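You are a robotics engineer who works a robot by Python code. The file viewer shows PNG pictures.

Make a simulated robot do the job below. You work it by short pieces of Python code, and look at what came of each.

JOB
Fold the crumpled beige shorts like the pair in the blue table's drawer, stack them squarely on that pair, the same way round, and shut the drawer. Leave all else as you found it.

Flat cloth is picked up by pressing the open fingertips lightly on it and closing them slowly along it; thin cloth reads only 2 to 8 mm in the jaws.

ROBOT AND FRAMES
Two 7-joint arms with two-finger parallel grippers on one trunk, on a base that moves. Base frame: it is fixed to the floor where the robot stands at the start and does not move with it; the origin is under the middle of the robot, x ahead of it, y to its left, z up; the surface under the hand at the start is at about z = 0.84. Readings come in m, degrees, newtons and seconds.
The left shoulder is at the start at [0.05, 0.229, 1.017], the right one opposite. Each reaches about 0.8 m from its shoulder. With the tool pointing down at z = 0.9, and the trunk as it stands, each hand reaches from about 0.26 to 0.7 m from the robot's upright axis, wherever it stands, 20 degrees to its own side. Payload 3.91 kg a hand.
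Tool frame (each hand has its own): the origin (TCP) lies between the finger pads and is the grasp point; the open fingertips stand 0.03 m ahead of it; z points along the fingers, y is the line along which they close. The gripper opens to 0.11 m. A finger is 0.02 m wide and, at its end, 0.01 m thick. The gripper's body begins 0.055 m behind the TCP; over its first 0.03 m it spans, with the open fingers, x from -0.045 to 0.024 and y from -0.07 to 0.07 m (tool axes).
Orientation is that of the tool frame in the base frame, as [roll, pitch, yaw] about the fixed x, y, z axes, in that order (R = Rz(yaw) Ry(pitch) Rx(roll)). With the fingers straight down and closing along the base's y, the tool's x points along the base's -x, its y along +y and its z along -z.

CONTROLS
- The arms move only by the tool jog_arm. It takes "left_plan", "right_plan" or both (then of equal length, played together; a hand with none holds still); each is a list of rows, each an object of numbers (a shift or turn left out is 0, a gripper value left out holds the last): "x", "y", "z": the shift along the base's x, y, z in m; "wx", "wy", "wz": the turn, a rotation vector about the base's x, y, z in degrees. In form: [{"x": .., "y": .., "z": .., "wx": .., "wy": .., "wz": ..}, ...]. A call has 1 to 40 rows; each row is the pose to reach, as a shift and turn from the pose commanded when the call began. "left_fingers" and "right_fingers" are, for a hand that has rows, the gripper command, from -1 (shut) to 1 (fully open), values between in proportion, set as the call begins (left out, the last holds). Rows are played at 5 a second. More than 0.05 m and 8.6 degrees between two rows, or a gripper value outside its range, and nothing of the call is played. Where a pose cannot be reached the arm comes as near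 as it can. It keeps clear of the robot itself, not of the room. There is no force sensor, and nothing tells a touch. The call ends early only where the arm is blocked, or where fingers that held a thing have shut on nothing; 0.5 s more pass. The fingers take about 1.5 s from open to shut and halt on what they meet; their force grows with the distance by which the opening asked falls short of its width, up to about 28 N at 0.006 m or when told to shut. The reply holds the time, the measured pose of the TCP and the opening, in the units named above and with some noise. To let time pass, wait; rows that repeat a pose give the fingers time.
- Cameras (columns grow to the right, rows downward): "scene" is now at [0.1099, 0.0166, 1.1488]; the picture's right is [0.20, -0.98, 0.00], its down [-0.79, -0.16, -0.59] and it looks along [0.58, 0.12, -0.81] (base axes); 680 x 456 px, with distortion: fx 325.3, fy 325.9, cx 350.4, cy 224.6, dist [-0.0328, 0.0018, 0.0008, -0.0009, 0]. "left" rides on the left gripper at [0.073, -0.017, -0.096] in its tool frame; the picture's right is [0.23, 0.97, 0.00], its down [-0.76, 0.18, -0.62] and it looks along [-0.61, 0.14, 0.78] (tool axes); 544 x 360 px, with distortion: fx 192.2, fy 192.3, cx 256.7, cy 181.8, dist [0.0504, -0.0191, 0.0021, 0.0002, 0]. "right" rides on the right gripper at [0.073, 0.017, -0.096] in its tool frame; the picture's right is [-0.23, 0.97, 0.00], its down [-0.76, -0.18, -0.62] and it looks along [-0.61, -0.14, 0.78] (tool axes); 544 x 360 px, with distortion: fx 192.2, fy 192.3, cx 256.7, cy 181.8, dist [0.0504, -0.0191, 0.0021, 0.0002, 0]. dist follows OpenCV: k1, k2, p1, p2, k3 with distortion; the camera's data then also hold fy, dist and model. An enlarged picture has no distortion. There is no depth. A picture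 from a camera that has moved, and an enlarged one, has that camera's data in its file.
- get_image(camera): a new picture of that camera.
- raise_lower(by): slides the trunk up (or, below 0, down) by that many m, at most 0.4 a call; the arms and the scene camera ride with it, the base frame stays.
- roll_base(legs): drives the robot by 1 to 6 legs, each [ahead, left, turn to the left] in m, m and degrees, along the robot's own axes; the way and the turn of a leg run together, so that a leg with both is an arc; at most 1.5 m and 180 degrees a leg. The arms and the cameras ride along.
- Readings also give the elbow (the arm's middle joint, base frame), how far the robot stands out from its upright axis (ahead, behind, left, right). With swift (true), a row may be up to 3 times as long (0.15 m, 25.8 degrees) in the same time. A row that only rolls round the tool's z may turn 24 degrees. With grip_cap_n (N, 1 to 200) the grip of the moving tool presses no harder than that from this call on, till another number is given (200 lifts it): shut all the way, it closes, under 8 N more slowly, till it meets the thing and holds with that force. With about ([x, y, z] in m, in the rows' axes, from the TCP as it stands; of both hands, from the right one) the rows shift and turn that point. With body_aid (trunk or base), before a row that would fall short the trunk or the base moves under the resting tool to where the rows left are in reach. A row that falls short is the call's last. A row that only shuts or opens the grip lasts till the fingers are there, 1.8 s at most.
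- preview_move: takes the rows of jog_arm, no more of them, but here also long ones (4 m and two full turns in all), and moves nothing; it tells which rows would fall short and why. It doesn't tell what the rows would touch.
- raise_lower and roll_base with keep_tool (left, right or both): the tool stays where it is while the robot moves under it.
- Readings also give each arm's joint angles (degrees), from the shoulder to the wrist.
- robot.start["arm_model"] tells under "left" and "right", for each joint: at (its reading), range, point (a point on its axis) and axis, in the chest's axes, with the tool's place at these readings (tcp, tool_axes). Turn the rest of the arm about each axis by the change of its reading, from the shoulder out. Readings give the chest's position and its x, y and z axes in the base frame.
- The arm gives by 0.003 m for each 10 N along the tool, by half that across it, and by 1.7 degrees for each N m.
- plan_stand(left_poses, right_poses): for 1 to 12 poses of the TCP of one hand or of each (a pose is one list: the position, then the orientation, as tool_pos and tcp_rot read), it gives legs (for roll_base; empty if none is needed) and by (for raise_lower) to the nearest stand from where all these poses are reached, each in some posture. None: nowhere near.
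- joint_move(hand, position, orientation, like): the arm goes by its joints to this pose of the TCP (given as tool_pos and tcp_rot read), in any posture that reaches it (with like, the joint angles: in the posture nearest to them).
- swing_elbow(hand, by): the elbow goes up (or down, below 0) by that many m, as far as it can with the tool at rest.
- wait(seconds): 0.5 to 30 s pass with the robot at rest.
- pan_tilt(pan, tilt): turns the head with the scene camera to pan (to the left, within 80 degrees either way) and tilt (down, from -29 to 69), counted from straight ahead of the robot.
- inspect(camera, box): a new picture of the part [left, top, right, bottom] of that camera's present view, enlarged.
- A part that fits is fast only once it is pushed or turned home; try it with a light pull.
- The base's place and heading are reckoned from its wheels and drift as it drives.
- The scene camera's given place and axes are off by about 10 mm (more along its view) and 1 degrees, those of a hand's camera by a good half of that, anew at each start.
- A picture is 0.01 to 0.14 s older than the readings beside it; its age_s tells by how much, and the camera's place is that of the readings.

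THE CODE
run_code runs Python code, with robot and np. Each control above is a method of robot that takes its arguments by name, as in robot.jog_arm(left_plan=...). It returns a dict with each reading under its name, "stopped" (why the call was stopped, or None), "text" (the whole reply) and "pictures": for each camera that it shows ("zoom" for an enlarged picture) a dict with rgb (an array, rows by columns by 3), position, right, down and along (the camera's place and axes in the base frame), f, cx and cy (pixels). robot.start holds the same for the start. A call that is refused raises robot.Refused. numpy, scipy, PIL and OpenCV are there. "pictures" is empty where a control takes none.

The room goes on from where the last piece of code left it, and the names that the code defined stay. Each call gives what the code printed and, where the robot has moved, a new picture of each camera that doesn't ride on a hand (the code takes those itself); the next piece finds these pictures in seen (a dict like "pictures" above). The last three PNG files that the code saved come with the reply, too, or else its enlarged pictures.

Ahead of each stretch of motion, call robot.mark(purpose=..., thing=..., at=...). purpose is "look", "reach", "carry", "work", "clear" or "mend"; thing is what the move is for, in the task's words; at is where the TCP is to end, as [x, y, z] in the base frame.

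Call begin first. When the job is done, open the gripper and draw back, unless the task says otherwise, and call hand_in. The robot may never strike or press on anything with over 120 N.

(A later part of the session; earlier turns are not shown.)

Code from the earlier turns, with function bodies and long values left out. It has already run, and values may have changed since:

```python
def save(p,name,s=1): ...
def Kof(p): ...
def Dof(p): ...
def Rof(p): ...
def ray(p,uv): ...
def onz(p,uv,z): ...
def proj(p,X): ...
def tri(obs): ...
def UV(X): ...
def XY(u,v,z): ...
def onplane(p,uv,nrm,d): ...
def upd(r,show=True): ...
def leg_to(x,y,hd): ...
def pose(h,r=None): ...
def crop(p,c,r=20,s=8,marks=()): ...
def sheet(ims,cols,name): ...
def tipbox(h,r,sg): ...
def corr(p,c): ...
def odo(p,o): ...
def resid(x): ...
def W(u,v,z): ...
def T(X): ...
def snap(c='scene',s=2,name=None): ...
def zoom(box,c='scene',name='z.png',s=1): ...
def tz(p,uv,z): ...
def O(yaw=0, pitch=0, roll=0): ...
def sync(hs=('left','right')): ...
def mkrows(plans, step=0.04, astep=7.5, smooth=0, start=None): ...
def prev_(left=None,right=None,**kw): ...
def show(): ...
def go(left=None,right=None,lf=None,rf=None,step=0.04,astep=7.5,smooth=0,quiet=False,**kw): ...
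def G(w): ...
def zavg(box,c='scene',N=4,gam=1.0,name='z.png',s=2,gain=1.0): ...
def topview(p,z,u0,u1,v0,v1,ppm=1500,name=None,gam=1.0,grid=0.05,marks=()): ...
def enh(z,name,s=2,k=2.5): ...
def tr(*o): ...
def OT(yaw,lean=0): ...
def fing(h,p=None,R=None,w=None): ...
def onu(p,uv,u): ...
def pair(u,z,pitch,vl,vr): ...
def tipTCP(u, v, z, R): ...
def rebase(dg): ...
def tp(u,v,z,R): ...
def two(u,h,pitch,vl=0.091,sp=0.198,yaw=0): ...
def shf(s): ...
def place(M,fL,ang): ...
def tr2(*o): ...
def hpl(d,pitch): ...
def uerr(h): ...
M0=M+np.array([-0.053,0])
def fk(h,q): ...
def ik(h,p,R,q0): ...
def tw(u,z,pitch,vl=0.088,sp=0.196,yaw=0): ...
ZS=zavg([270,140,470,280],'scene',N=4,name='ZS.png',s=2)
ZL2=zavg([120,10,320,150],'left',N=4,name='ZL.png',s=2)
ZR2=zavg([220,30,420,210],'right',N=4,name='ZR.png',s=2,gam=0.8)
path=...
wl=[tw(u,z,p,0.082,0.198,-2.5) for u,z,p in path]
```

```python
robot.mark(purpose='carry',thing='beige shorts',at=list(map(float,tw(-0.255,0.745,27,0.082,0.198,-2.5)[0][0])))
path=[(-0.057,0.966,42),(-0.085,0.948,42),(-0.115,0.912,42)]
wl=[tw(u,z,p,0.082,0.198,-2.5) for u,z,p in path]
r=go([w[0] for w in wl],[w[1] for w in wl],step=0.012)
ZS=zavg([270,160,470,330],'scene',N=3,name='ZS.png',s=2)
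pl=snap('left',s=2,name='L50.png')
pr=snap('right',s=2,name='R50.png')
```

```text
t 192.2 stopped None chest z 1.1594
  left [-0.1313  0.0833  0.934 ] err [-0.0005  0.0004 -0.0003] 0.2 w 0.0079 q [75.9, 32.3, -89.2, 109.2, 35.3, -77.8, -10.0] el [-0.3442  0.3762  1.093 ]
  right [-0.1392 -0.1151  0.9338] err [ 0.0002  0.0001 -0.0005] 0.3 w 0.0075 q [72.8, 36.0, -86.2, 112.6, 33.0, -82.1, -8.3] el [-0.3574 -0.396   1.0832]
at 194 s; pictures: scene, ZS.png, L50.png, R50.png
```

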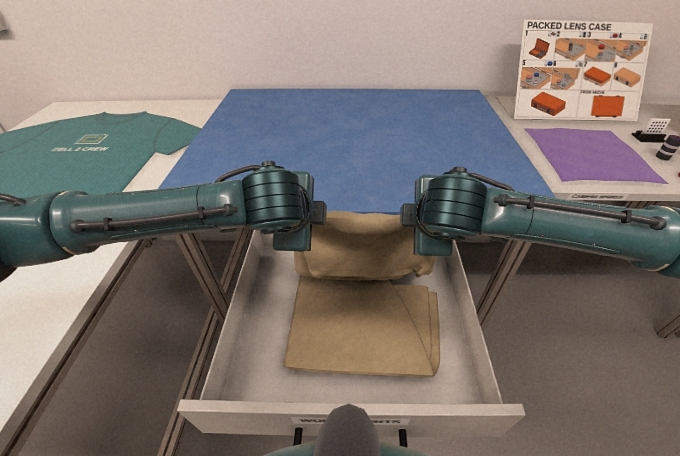

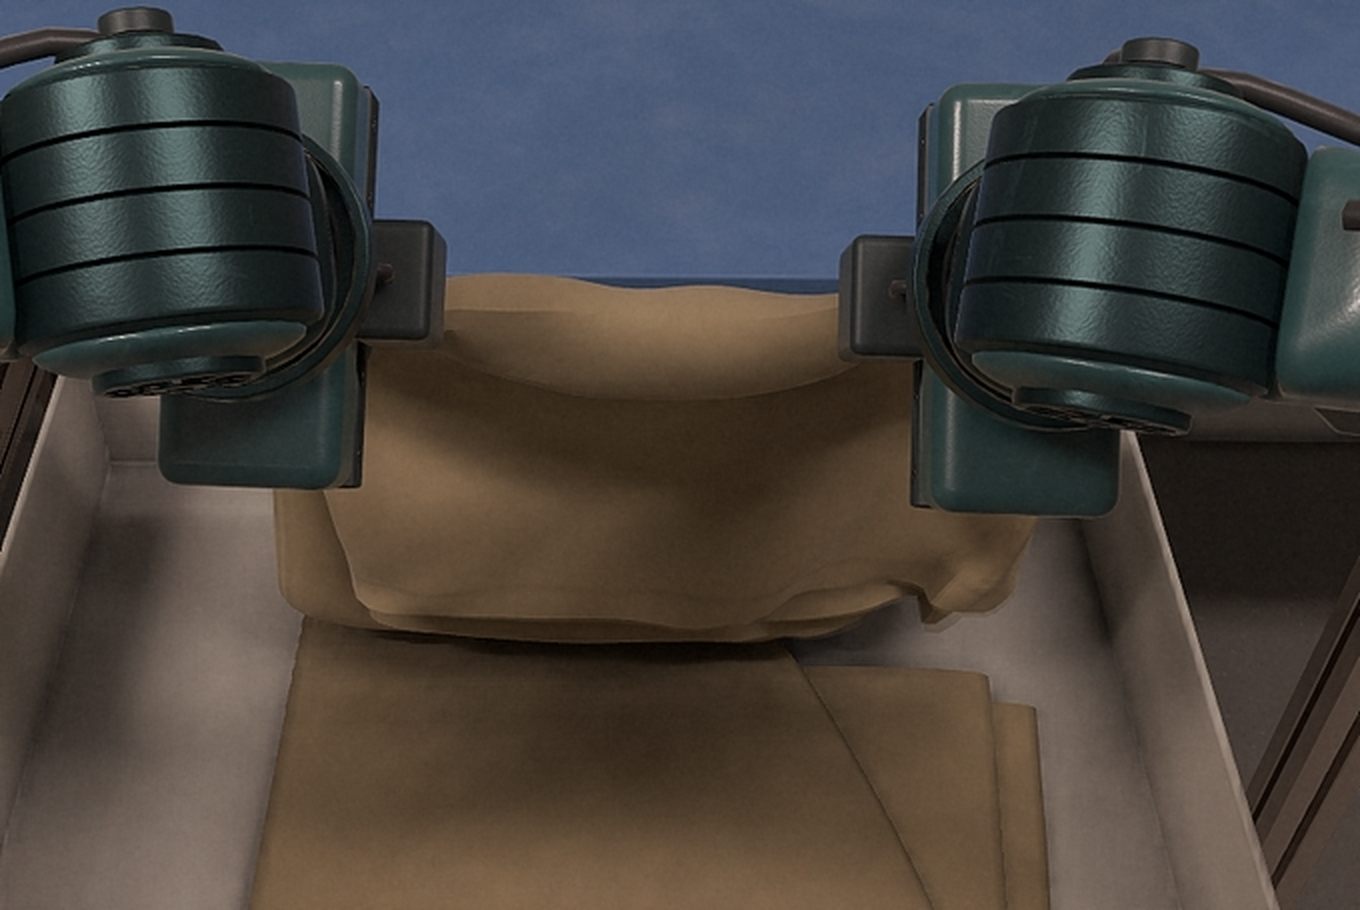

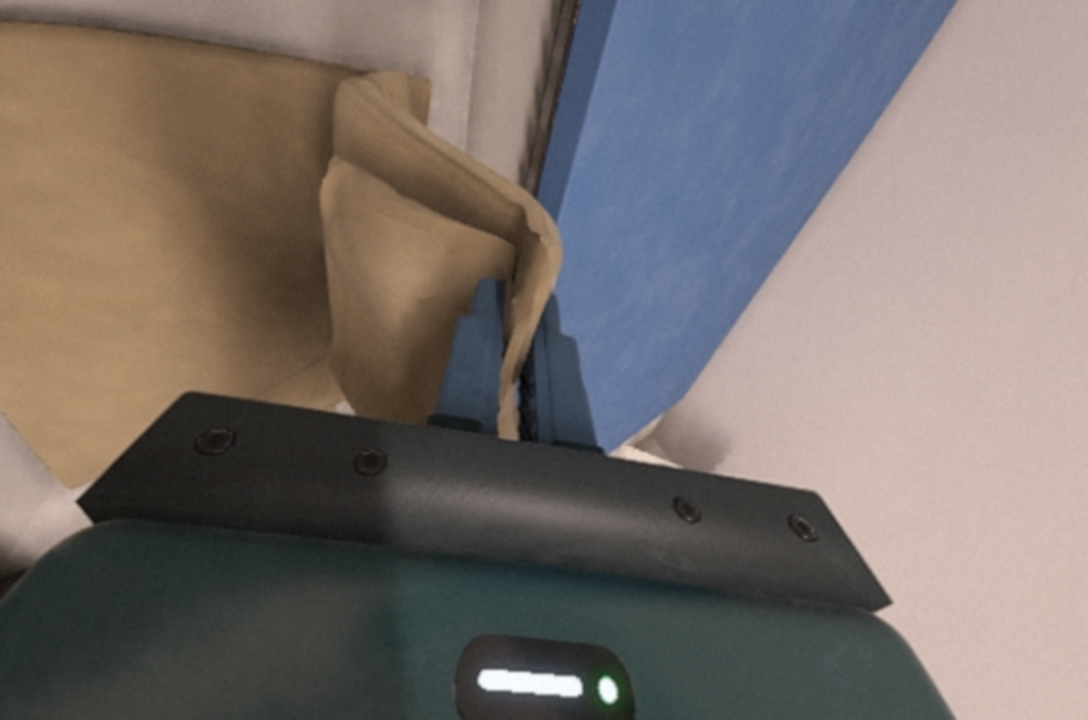

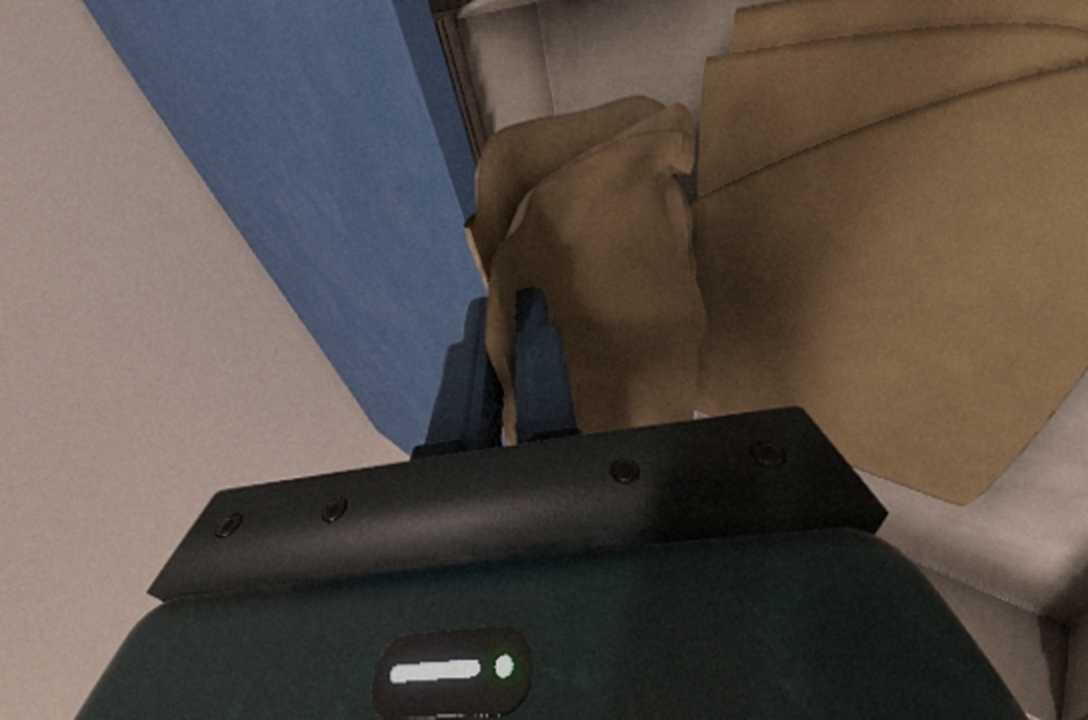

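```python
print(tz(pl,(410/2,82/2),0.717),tz(pl,(430/2,80/2),0.712))
path=[(-0.122,0.878,42),(-0.14,0.858,42),(-0.175,0.828,40),(-0.208,0.795,37)]
wl=[tw(u,z,p,0.082,0.198,-2.5) for u,z,p in path]
r=go([w[0] for w in wl],[w[1] for w in wl],step=0.012)
ZS=zavg([260,220,470,400],'scene',N=3,name='ZS.png',s=2)
pl=snap('left',s=2,name='L50.png')
pr=snap('right',s=2,name='R50.png')
```

```text
[-0.0481  0.1244  0.717 ] [-0.03    0.1263  0.712 ]
t 197.5 stopped None chest z 1.1586
  left [-0.2223  0.0829  0.819 ] err [-0.0006  0.0002  0.    ] 0.1 w 0.0077 q [62.5, 33.1, -97.9, 115.6, 21.2, -78.8, 1.3] el [-0.3692  0.3808  1.031 ]
  right [-0.2293 -0.1147  0.8187] err [ 0.0011  0.0005 -0.0003] 0.6 w 0.0075 q [58.9, 37.3, -95.1, 118.6, 18.7, -81.9, 2.7] el [-0.3873 -0.4021  1.024 ]
at 198 s; pictures: scene, ZS.png, L50.png, R50.png
```

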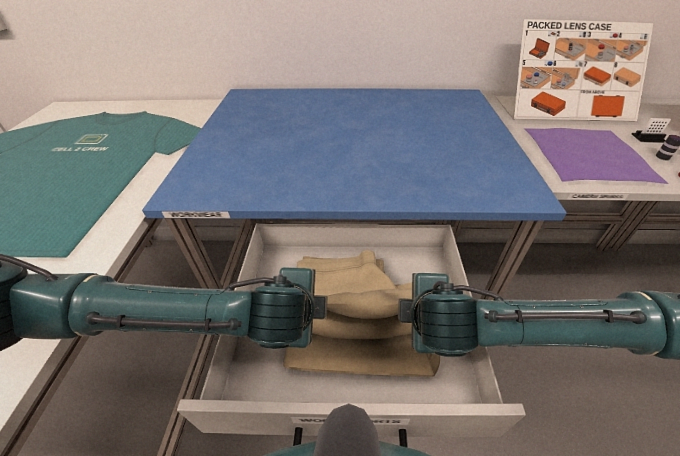

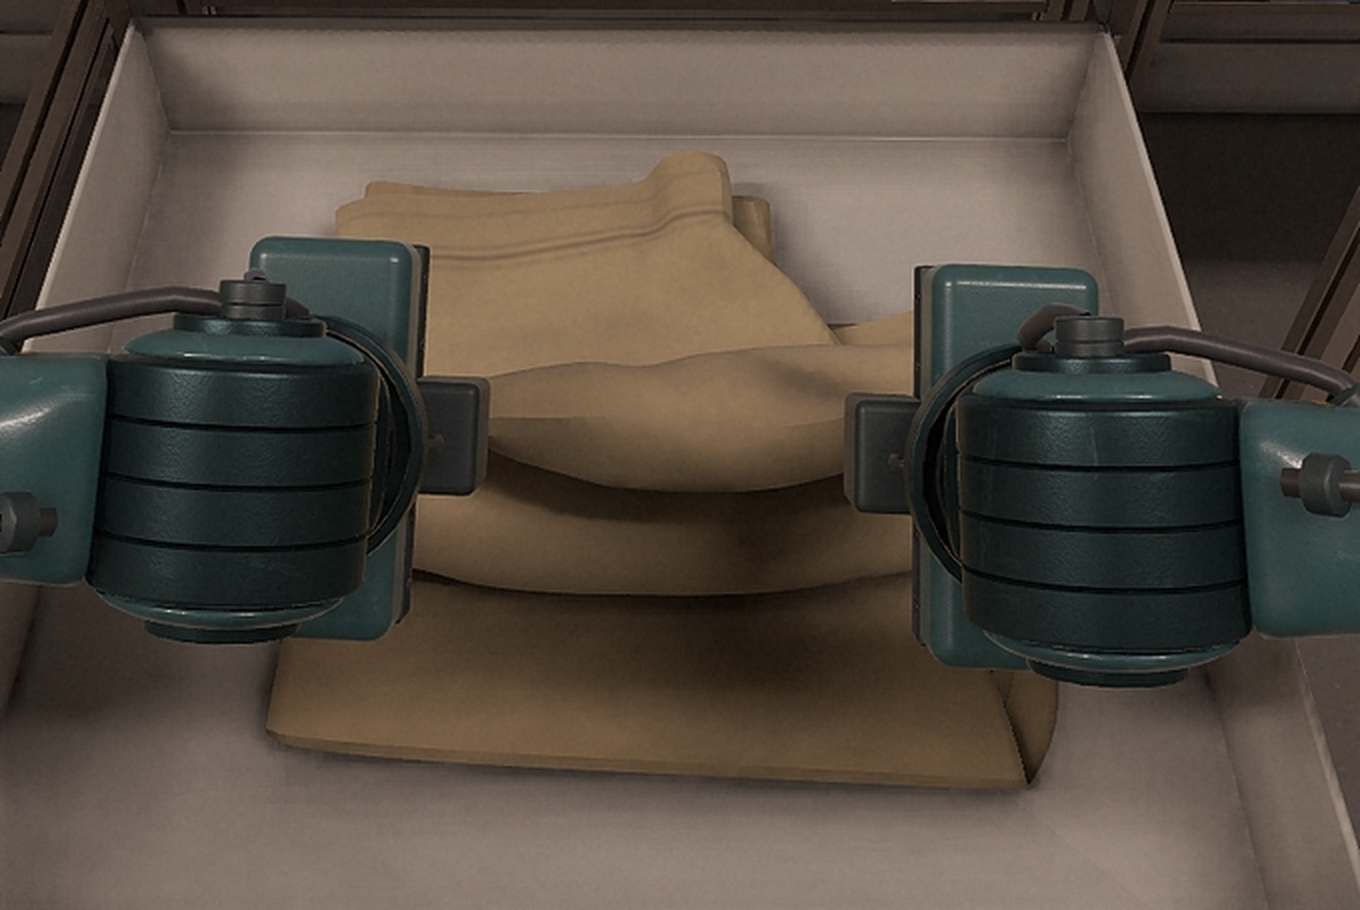

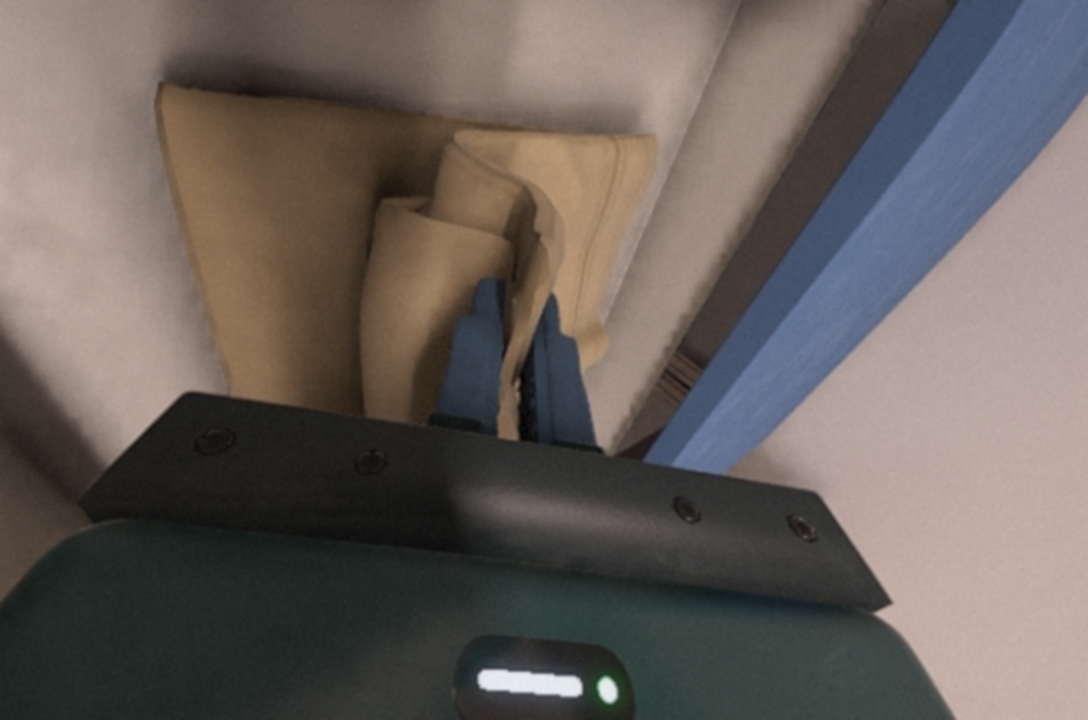

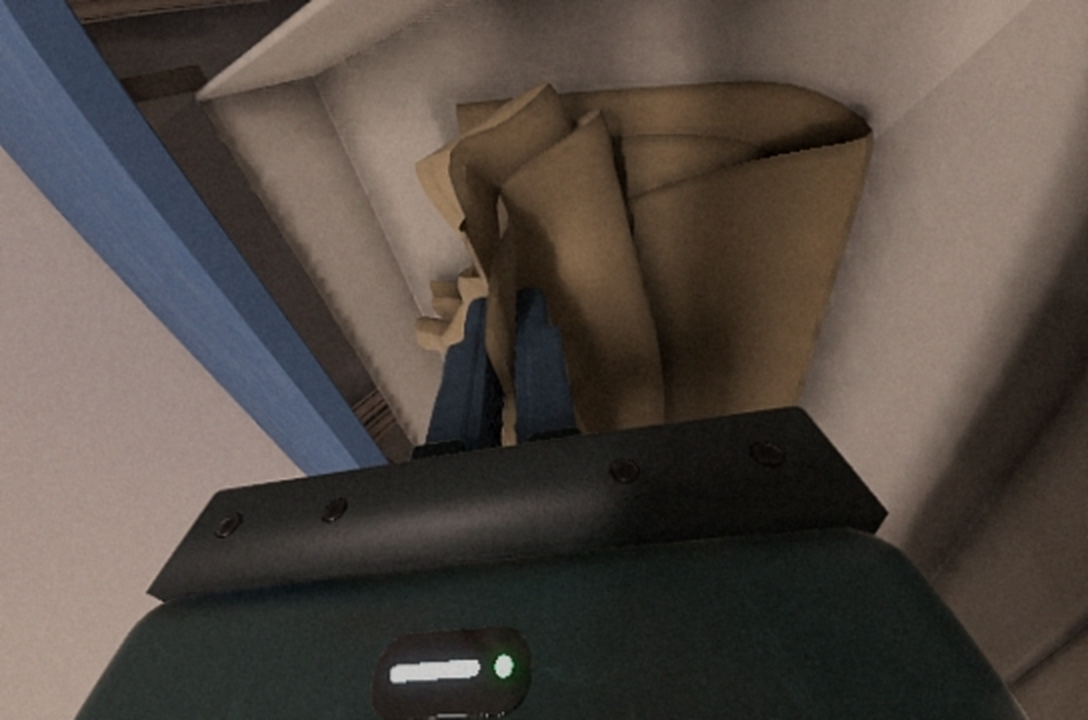

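```python
print('waist L',tz(ZS,(337/2,208/2),0.72),'model',tz(ZS,(368/2,183/2),0.712))
print('waist L (hand)',tz(pl,(655/2,136/2),0.72))
print('model fold L',tz(ZS,(268/2,735/2),0.708),tz(pl,(160/2,86/2),0.708),'R',tz(ZS,(1030/2,783/2),0.708),tz(pr,(870/2,132/2),0.708))
tr2((ZS,(720,158)),(pr,(420,322)))
print('left edge at bend',tz(pl,(458/2,132/2),0.722),tz(pl,(385/2,198/2),0.72))
print('right edge at bend',tz(pr,(548/2,86/2),0.73),tz(pr,(597/2,112/2),0.725))
ZL2=zavg([150,40,350,230],'left',N=4,name='ZL.png',s=2)
ZR2=zavg([170,20,370,230],'right',N=4,name='ZR.png',s=2,gam=0.8)
_=topview(ZS,0.717,-0.36,0.03,-0.25,0.22,ppm=2000,name='tv.png',marks=[M0])
```

```text
waist L [-0.0502  0.13    0.72  ] model [-0.0281  0.119   0.712 ]
waist L (hand) [-0.0508  0.1306  0.72  ]
model fold L [-0.2878  0.1258  0.708 ] [-0.2909  0.1293  0.708 ] R [-0.3023 -0.148   0.708 ] [-0.2981 -0.1431  0.708 ]
[-0.0349 -0.0471  0.7394] [-0. -0. -0.  0.]
left edge at bend [-0.1927  0.1262  0.722 ] [-0.2255  0.0982  0.72  ]
right edge at bend [-0.1956 -0.1802  0.73  ] [-0.2131 -0.1673  0.725 ]
at 198 s; pictures: ZL.png, ZR.png, tv.png
```

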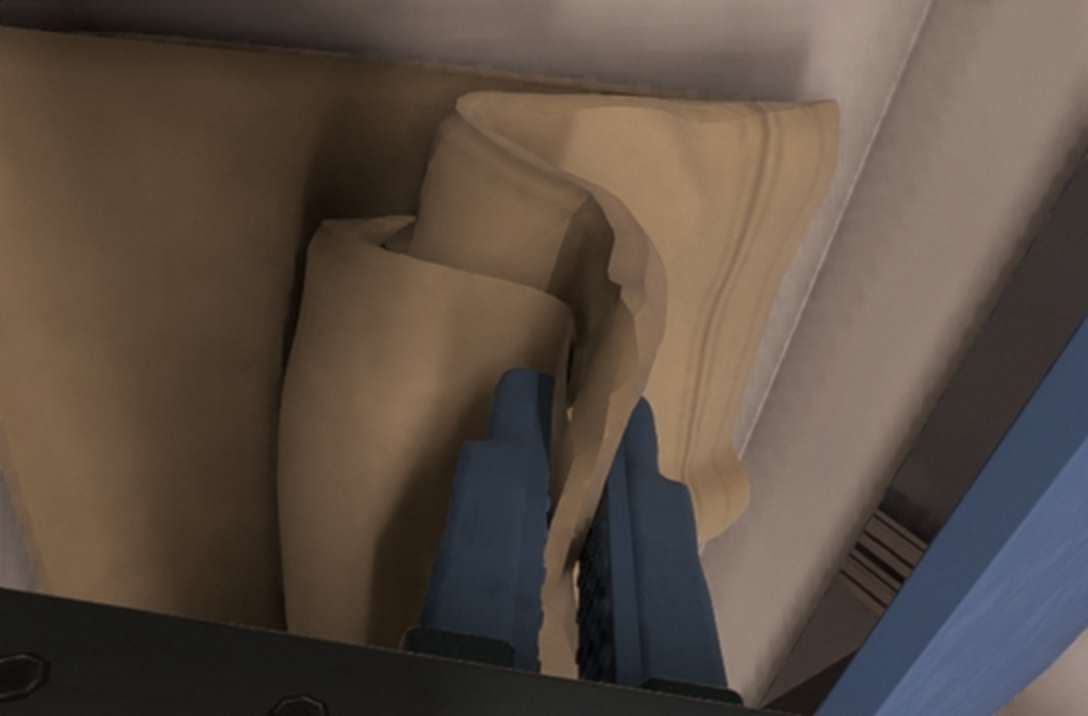

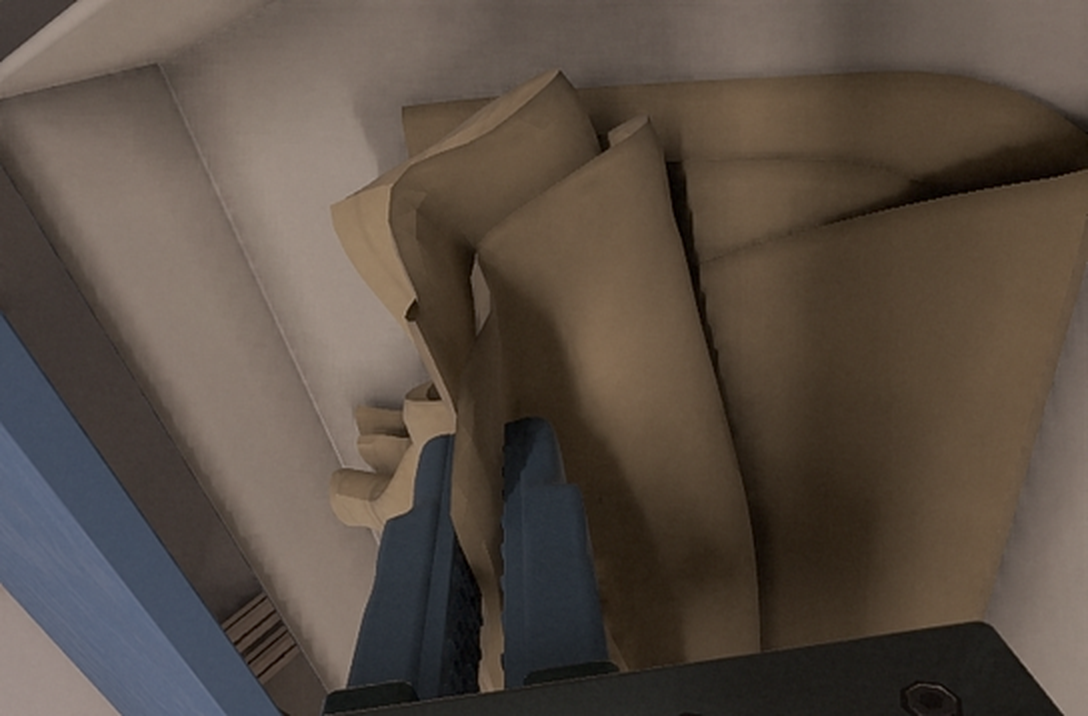

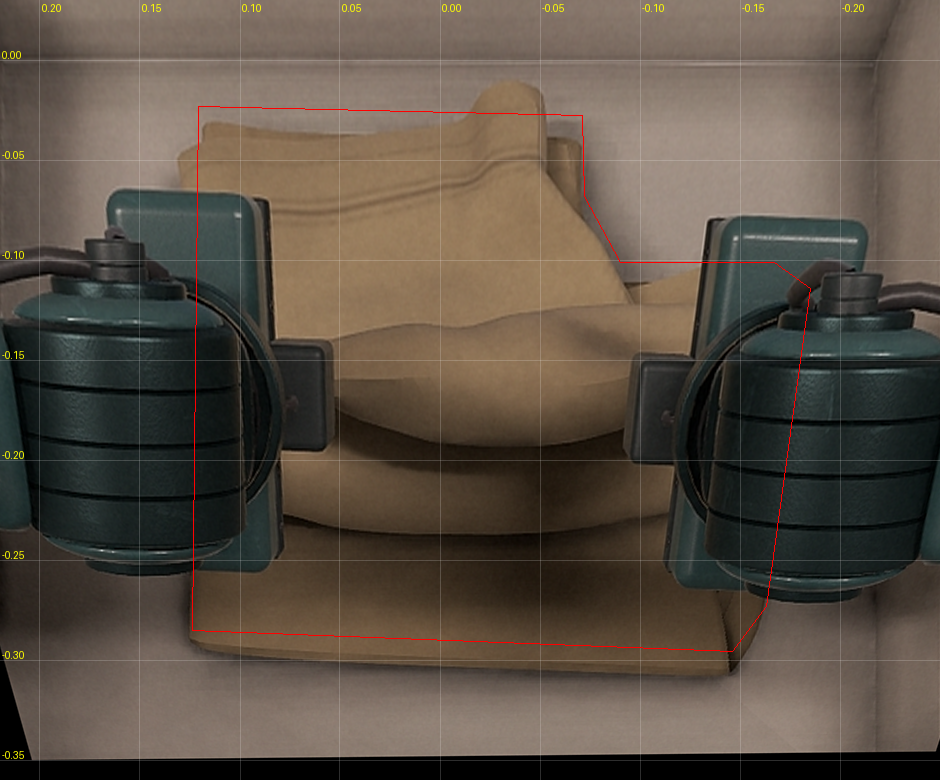

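```python
path=[(-0.233,0.774,33),(-0.256,0.752,27)]
wl=[tw(u,z,p,0.083,0.2,-2.5) for u,z,p in path]
r=go([w[0] for w in wl],[w[1] for w in wl],step=0.012,astep=3)
ZS=zavg([250,230,480,430],'scene',N=3,name='ZS.png',s=2)
pl=snap('left',s=2,name='L50.png')
pr=snap('right',s=2,name='R50.png')
```

```text
t 199.8 stopped None chest z 1.1581
  left [-0.2661  0.0835  0.7782] err [-0.0009 -0.0001 -0.0005] 0.2 w 0.0077 q [59.5, 32.8, -99.9, 115.5, 27.1, -78.1, 1.7] el [-0.3762  0.3793  1.017 ]
  right [-0.2728 -0.1163  0.7794] err [0.0011 0.0001 0.0007] 0.6 w 0.0075 q [56.1, 37.9, -97.1, 118.8, 24.5, -80.2, 3.3] el [-0.396  -0.4042  1.0131]
at 200 s; pictures: scene, ZS.png, L50.png, R50.png
```

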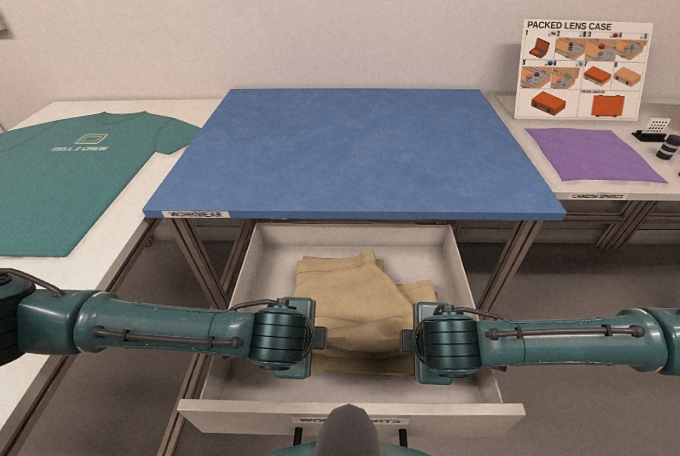

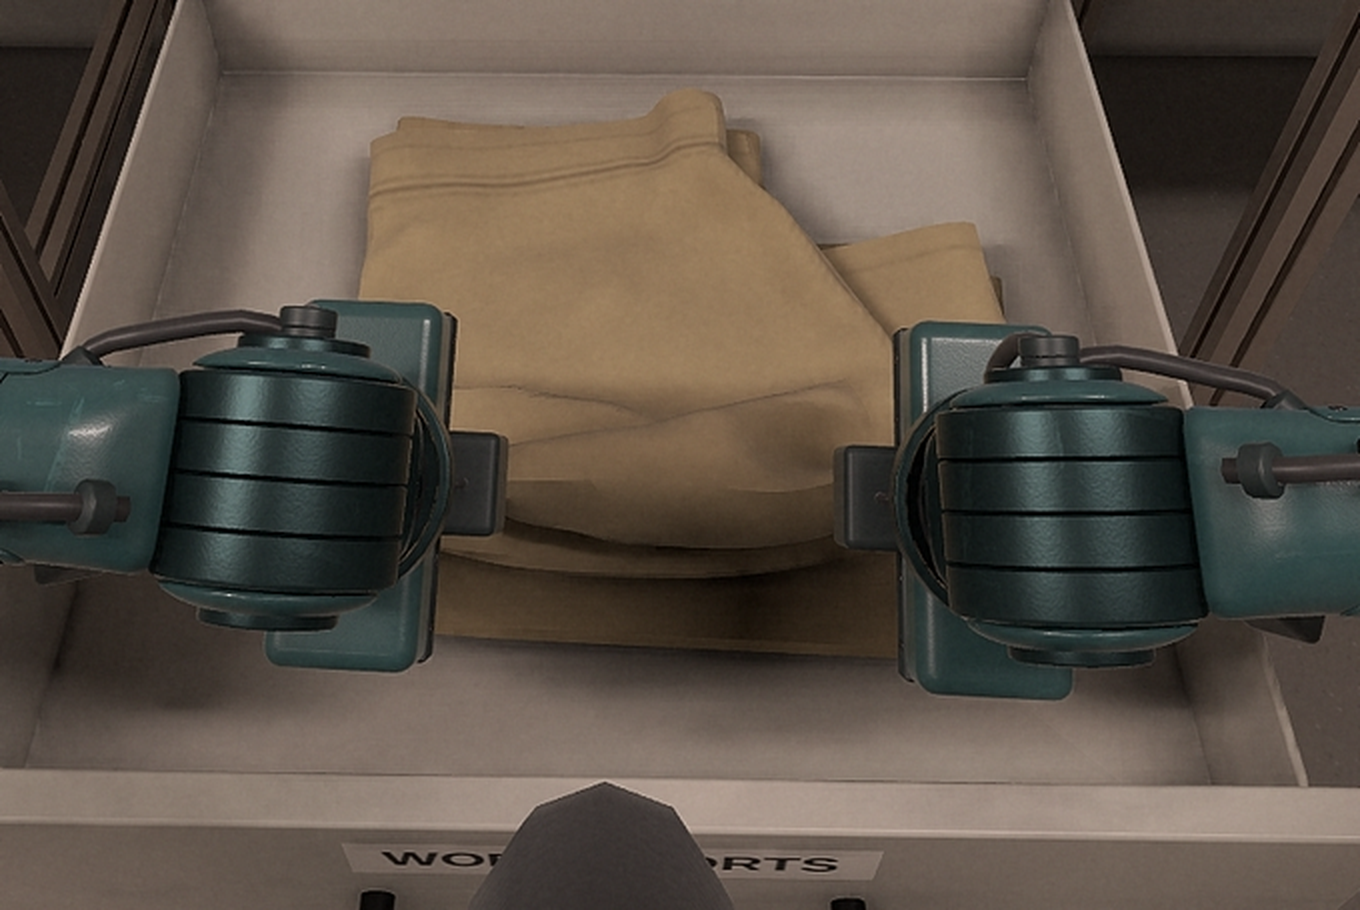

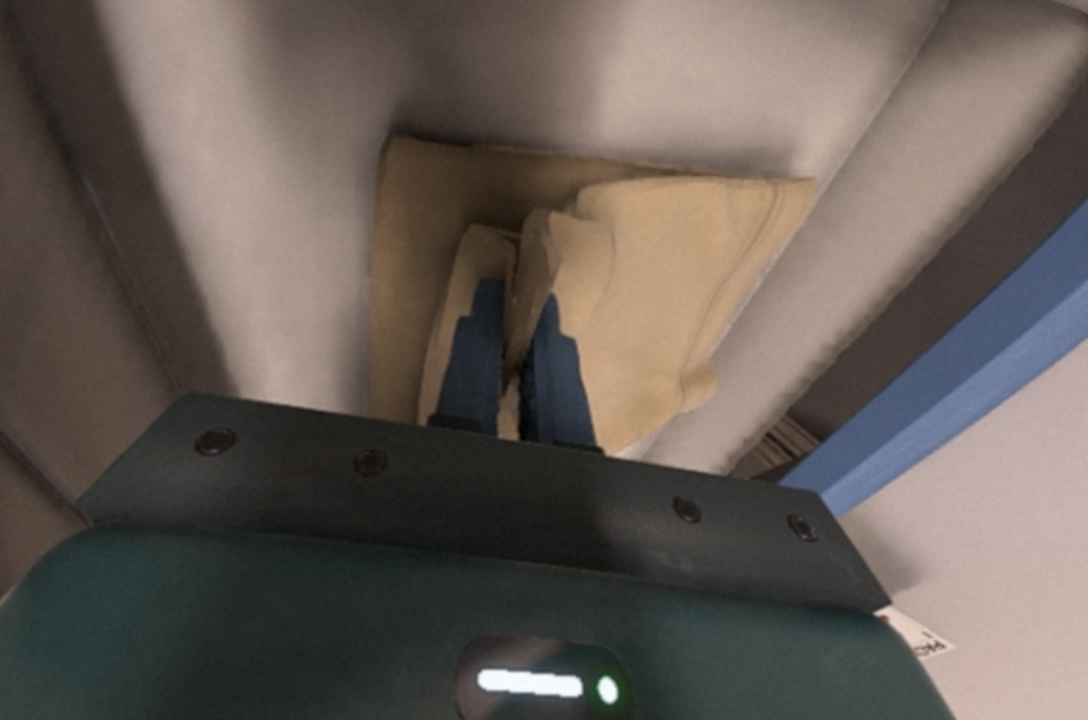

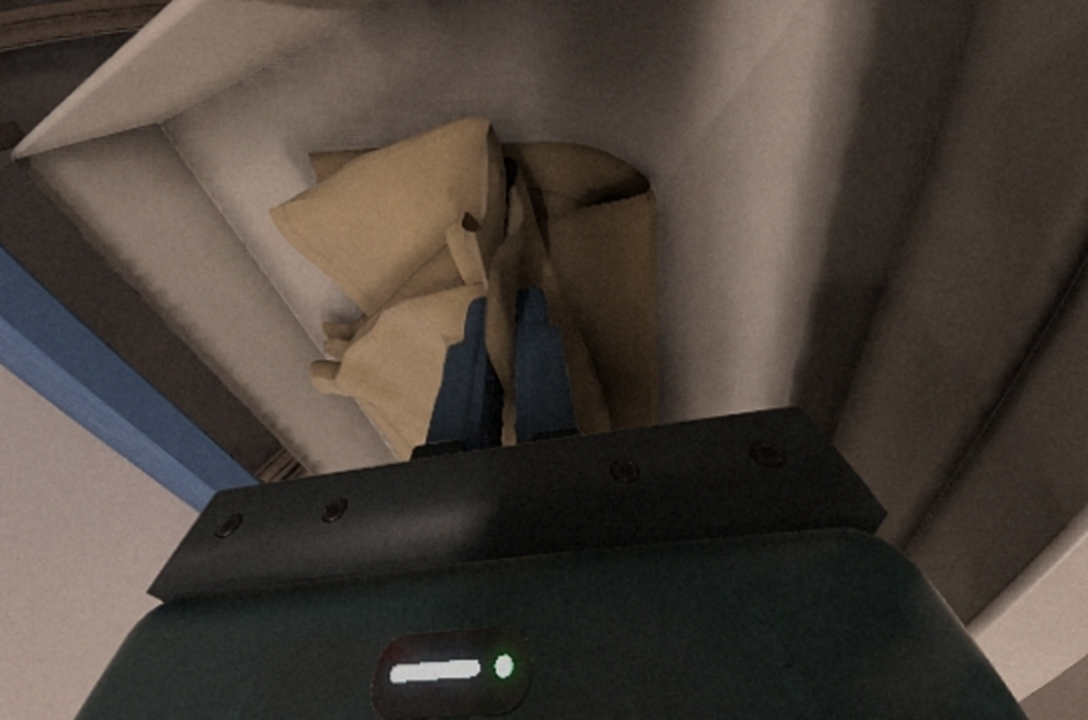

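```python
path=[(-0.266,0.748,20),(-0.274,0.743,15)]
wl=[tw(u,z,p,0.084,0.202,-2.0) for u,z,p in path]
r=prev_([w[0] for w in wl],[w[1] for w in wl],step=0.012,astep=3)
if 'every row' in r['text']:
    r=go([w[0] for w in wl],[w[1] for w in wl],step=0.012,astep=3)
ZS=zavg([250,230,480,430],'scene',N=3,name='ZS.png',s=2)
pl=snap('left',s=2,name='L50.png')
pr=snap('right',s=2,name='R50.png')
```

```text
5 every row is in reach
t 201.3 stopped None chest z 1.1581
  left [-0.2788  0.0837  0.7717] err [-0.0006 -0.0005 -0.0003] 0.2 w 0.0077 q [60.3, 32.1, -96.9, 112.0, 42.6, -77.8, -4.7] el [-0.3715  0.3755  1.021 ]
  right [-0.2848 -0.117   0.7723] err [0.0005 0.0008 0.0003] 0.4 w 0.0073 q [57.3, 37.7, -94.3, 115.6, 40.1, -79.0, -3.4] el [-0.3918 -0.4038  1.0171]
at 202 s; pictures: scene, ZS.png, L50.png, R50.png
```

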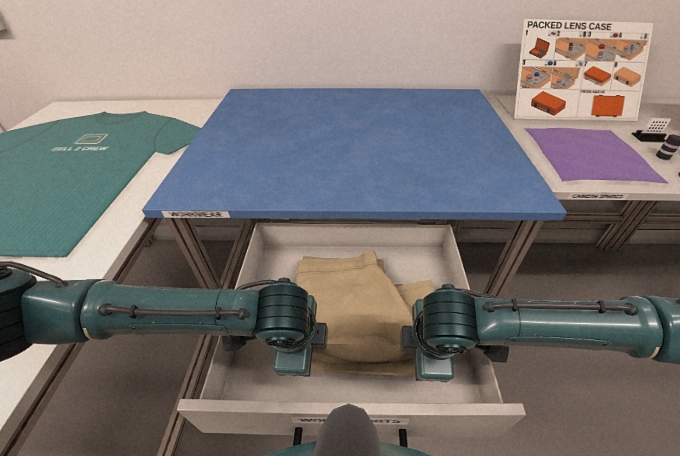

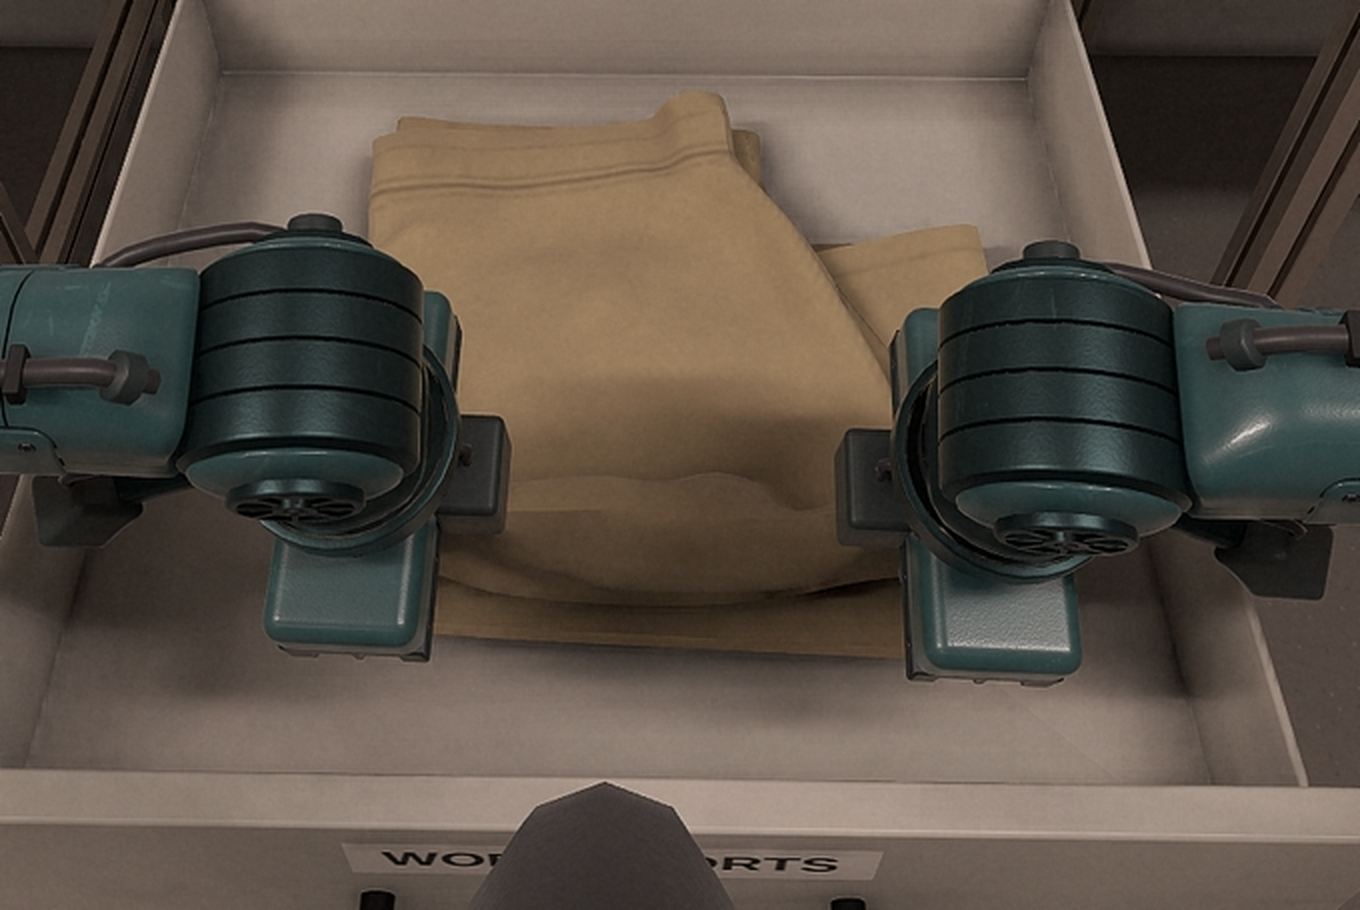

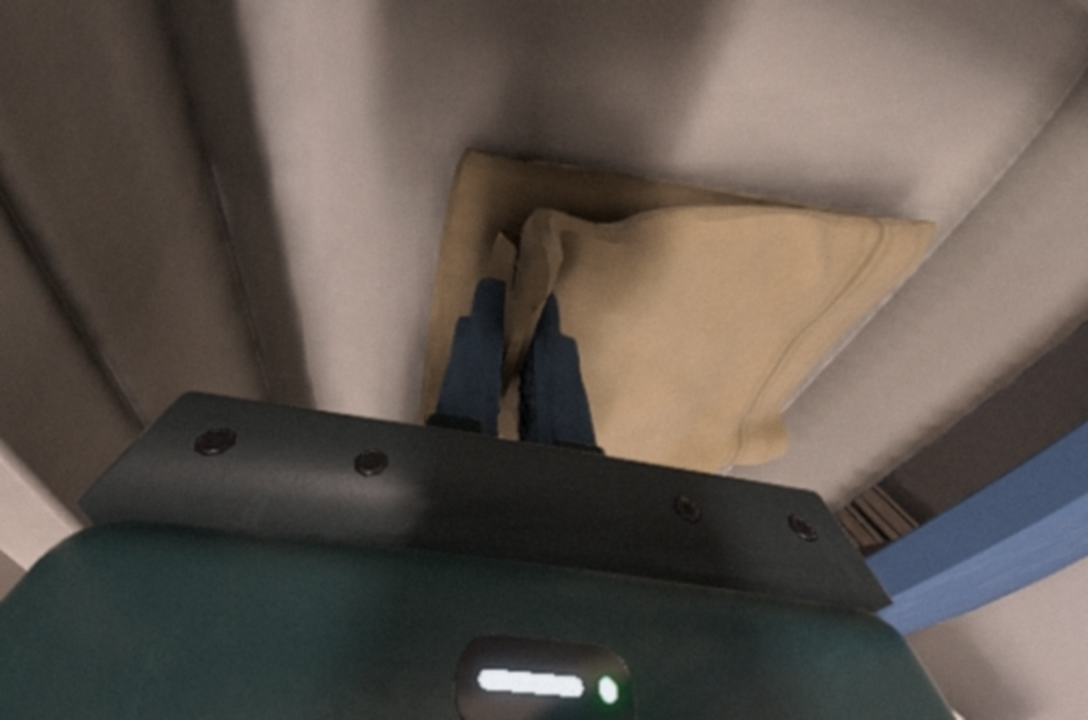

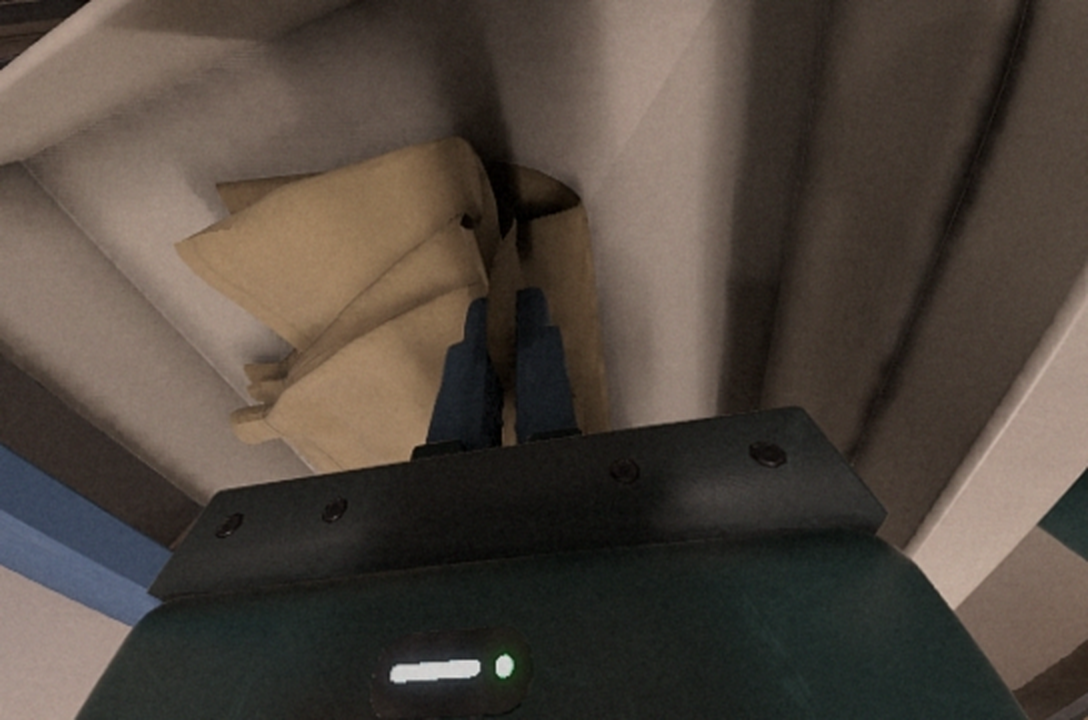

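```python
robot.mark(purpose='clear',thing='beige shorts',at=list(map(float,tw(-0.29,0.82,12,0.084,0.202,-2.0)[0][0])))
w=tw(-0.275,0.745,15,0.084,0.202,-2.0)
r=go([(w[0][0],w[0][1],4)],[(w[1][0],w[1][1],4)],lf=G(0.05),rf=G(0.05))
ZS=zavg([250,230,480,430],'scene',N=3,name='ZS.png',s=2)
pl=snap('left',s=2,name='L50.png')
pr=snap('right',s=2,name='R50.png')
```

```text
t 203.6 stopped None chest z 1.1581
  left [-0.2792  0.0837  0.773 ] err [ 0.0001 -0.0005 -0.001 ] 0.2 w 0.0502 q [60.4, 32.2, -96.8, 112.3, 42.6, -78.0, -4.6] el [-0.372   0.3765  1.0211]
  right [-0.2851 -0.1174  0.7735] err [ 0.0011  0.0003 -0.0005] 0.3 w 0.0497 q [57.4, 37.8, -94.2, 115.8, 40.6, -79.2, -3.6] el [-0.3919 -0.4036  1.018 ]
at 204 s; pictures: scene, ZS.png, L50.png, R50.png
```

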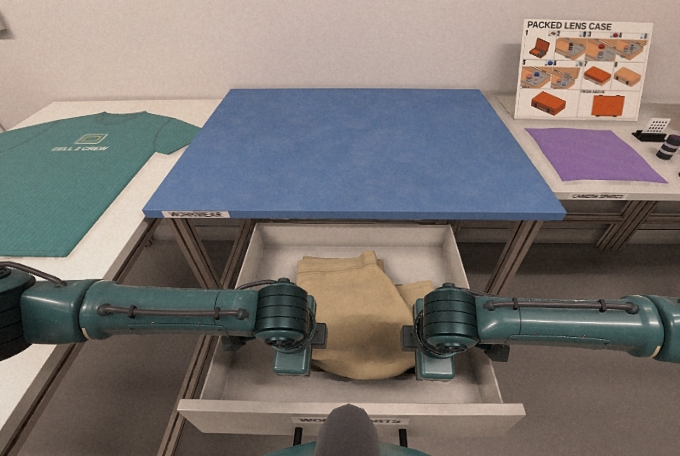

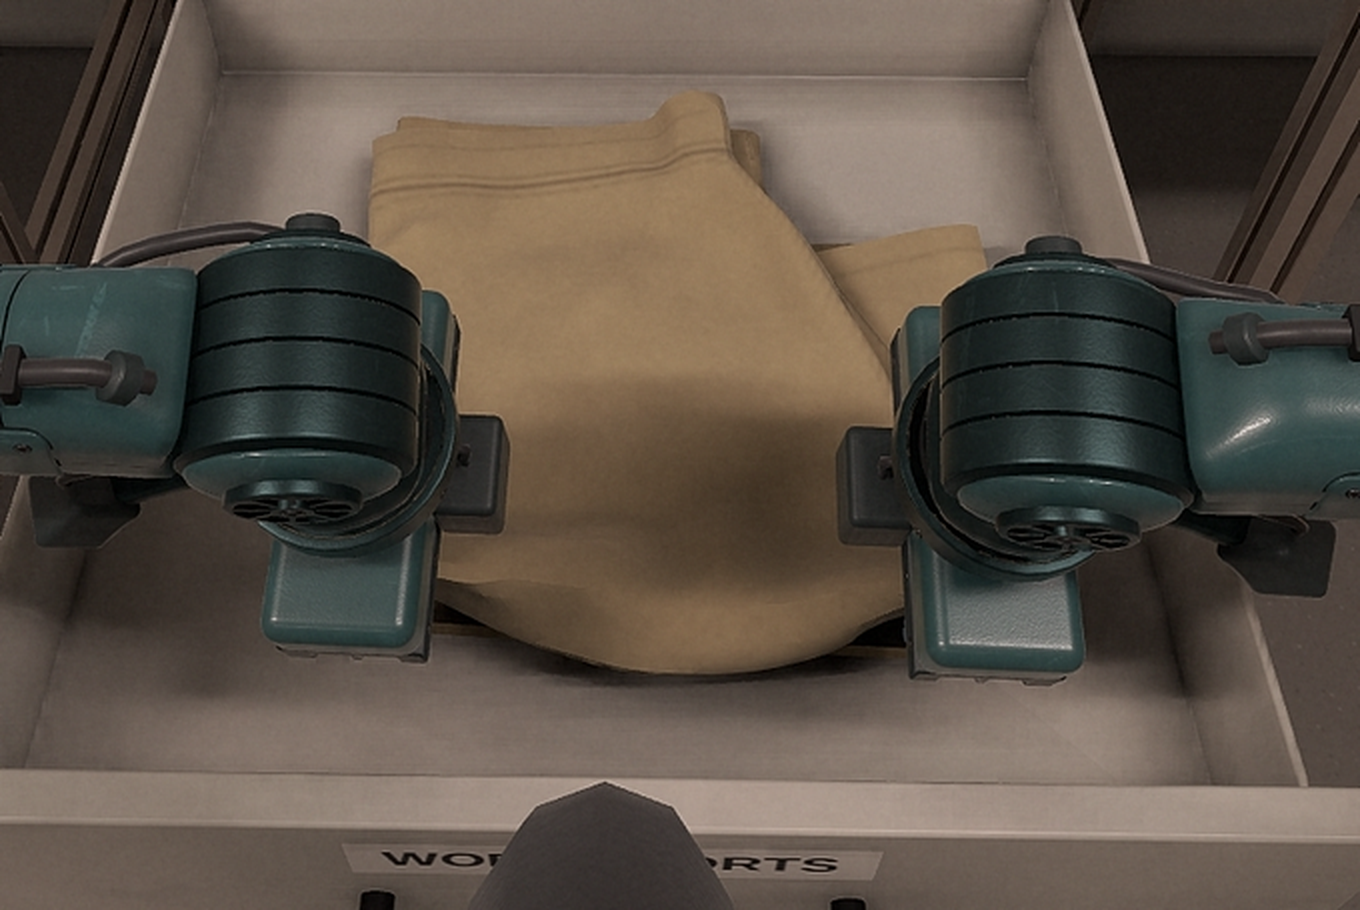

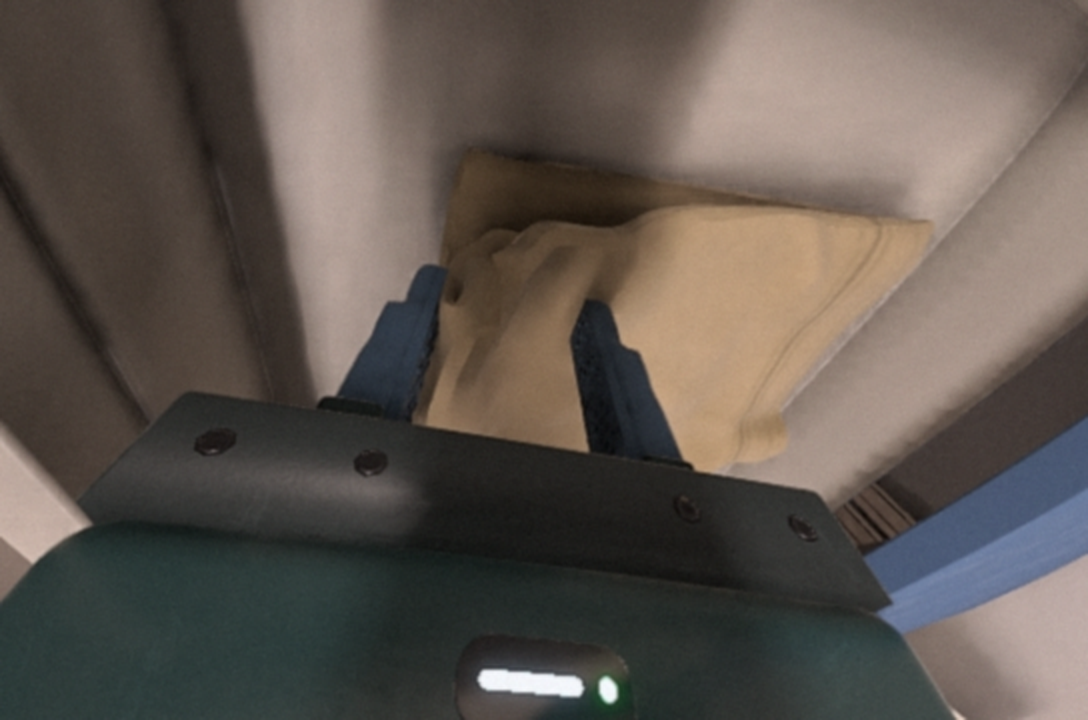

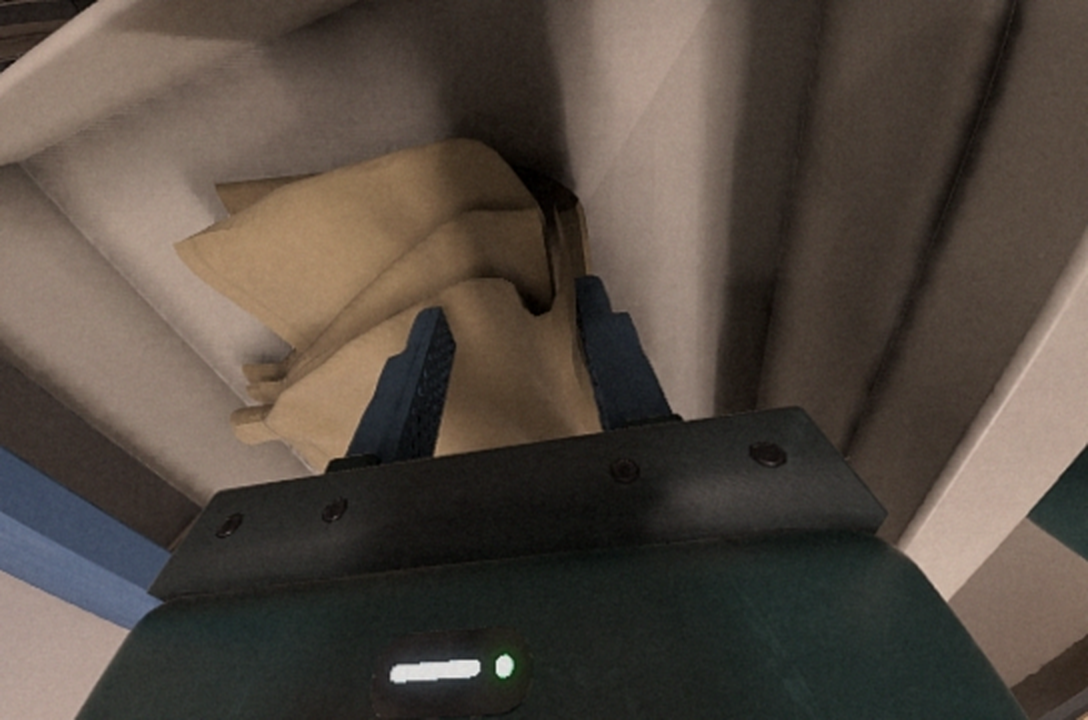

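```python
w1=tw(-0.279,0.765,12,0.084,0.202,-2.0); w2=tw(-0.285,0.81,10,0.09,0.214,-2.0); w3=tw(-0.27,0.86,10,0.19,0.42,0)
L=[(w1[0][0],w1[0][1],3),w2[0],w3[0]]; R_=[(w1[1][0],w1[1][1],3),w2[1],w3[1]]
r=prev_(L,R_,step=0.025)
if 'every row' in r['text']:
    r=go(L,R_,lf=G(0.075),rf=G(0.075),step=0.025)
ZS=zavg([250,230,480,430],'scene',N=4,name='ZS.png',s=2)
pl=snap('left',s=2,name='L50.png')
pr=snap('right',s=2,name='R50.png')
```

```text
10 every row is in reach
t 206.1 stopped None chest z 1.1595
  left [-0.2754  0.1904  0.8886] err [-0.0002  0.0004 -0.0009] 0.4 w 0.075 q [71.2, 54.2, -86.4, 125.8, 64.7, -83.9, -17.9] el [-0.4215  0.468   1.097 ]
  right [-0.274  -0.2294  0.8901] err [0.0012 0.0006 0.0006] 0.3 w 0.0748 q [67.9, 61.1, -82.3, 126.2, 65.4, -82.7, -24.6] el [-0.4517 -0.4915  1.0991]
at 206 s; pictures: scene, ZS.png, L50.png, R50.png
```

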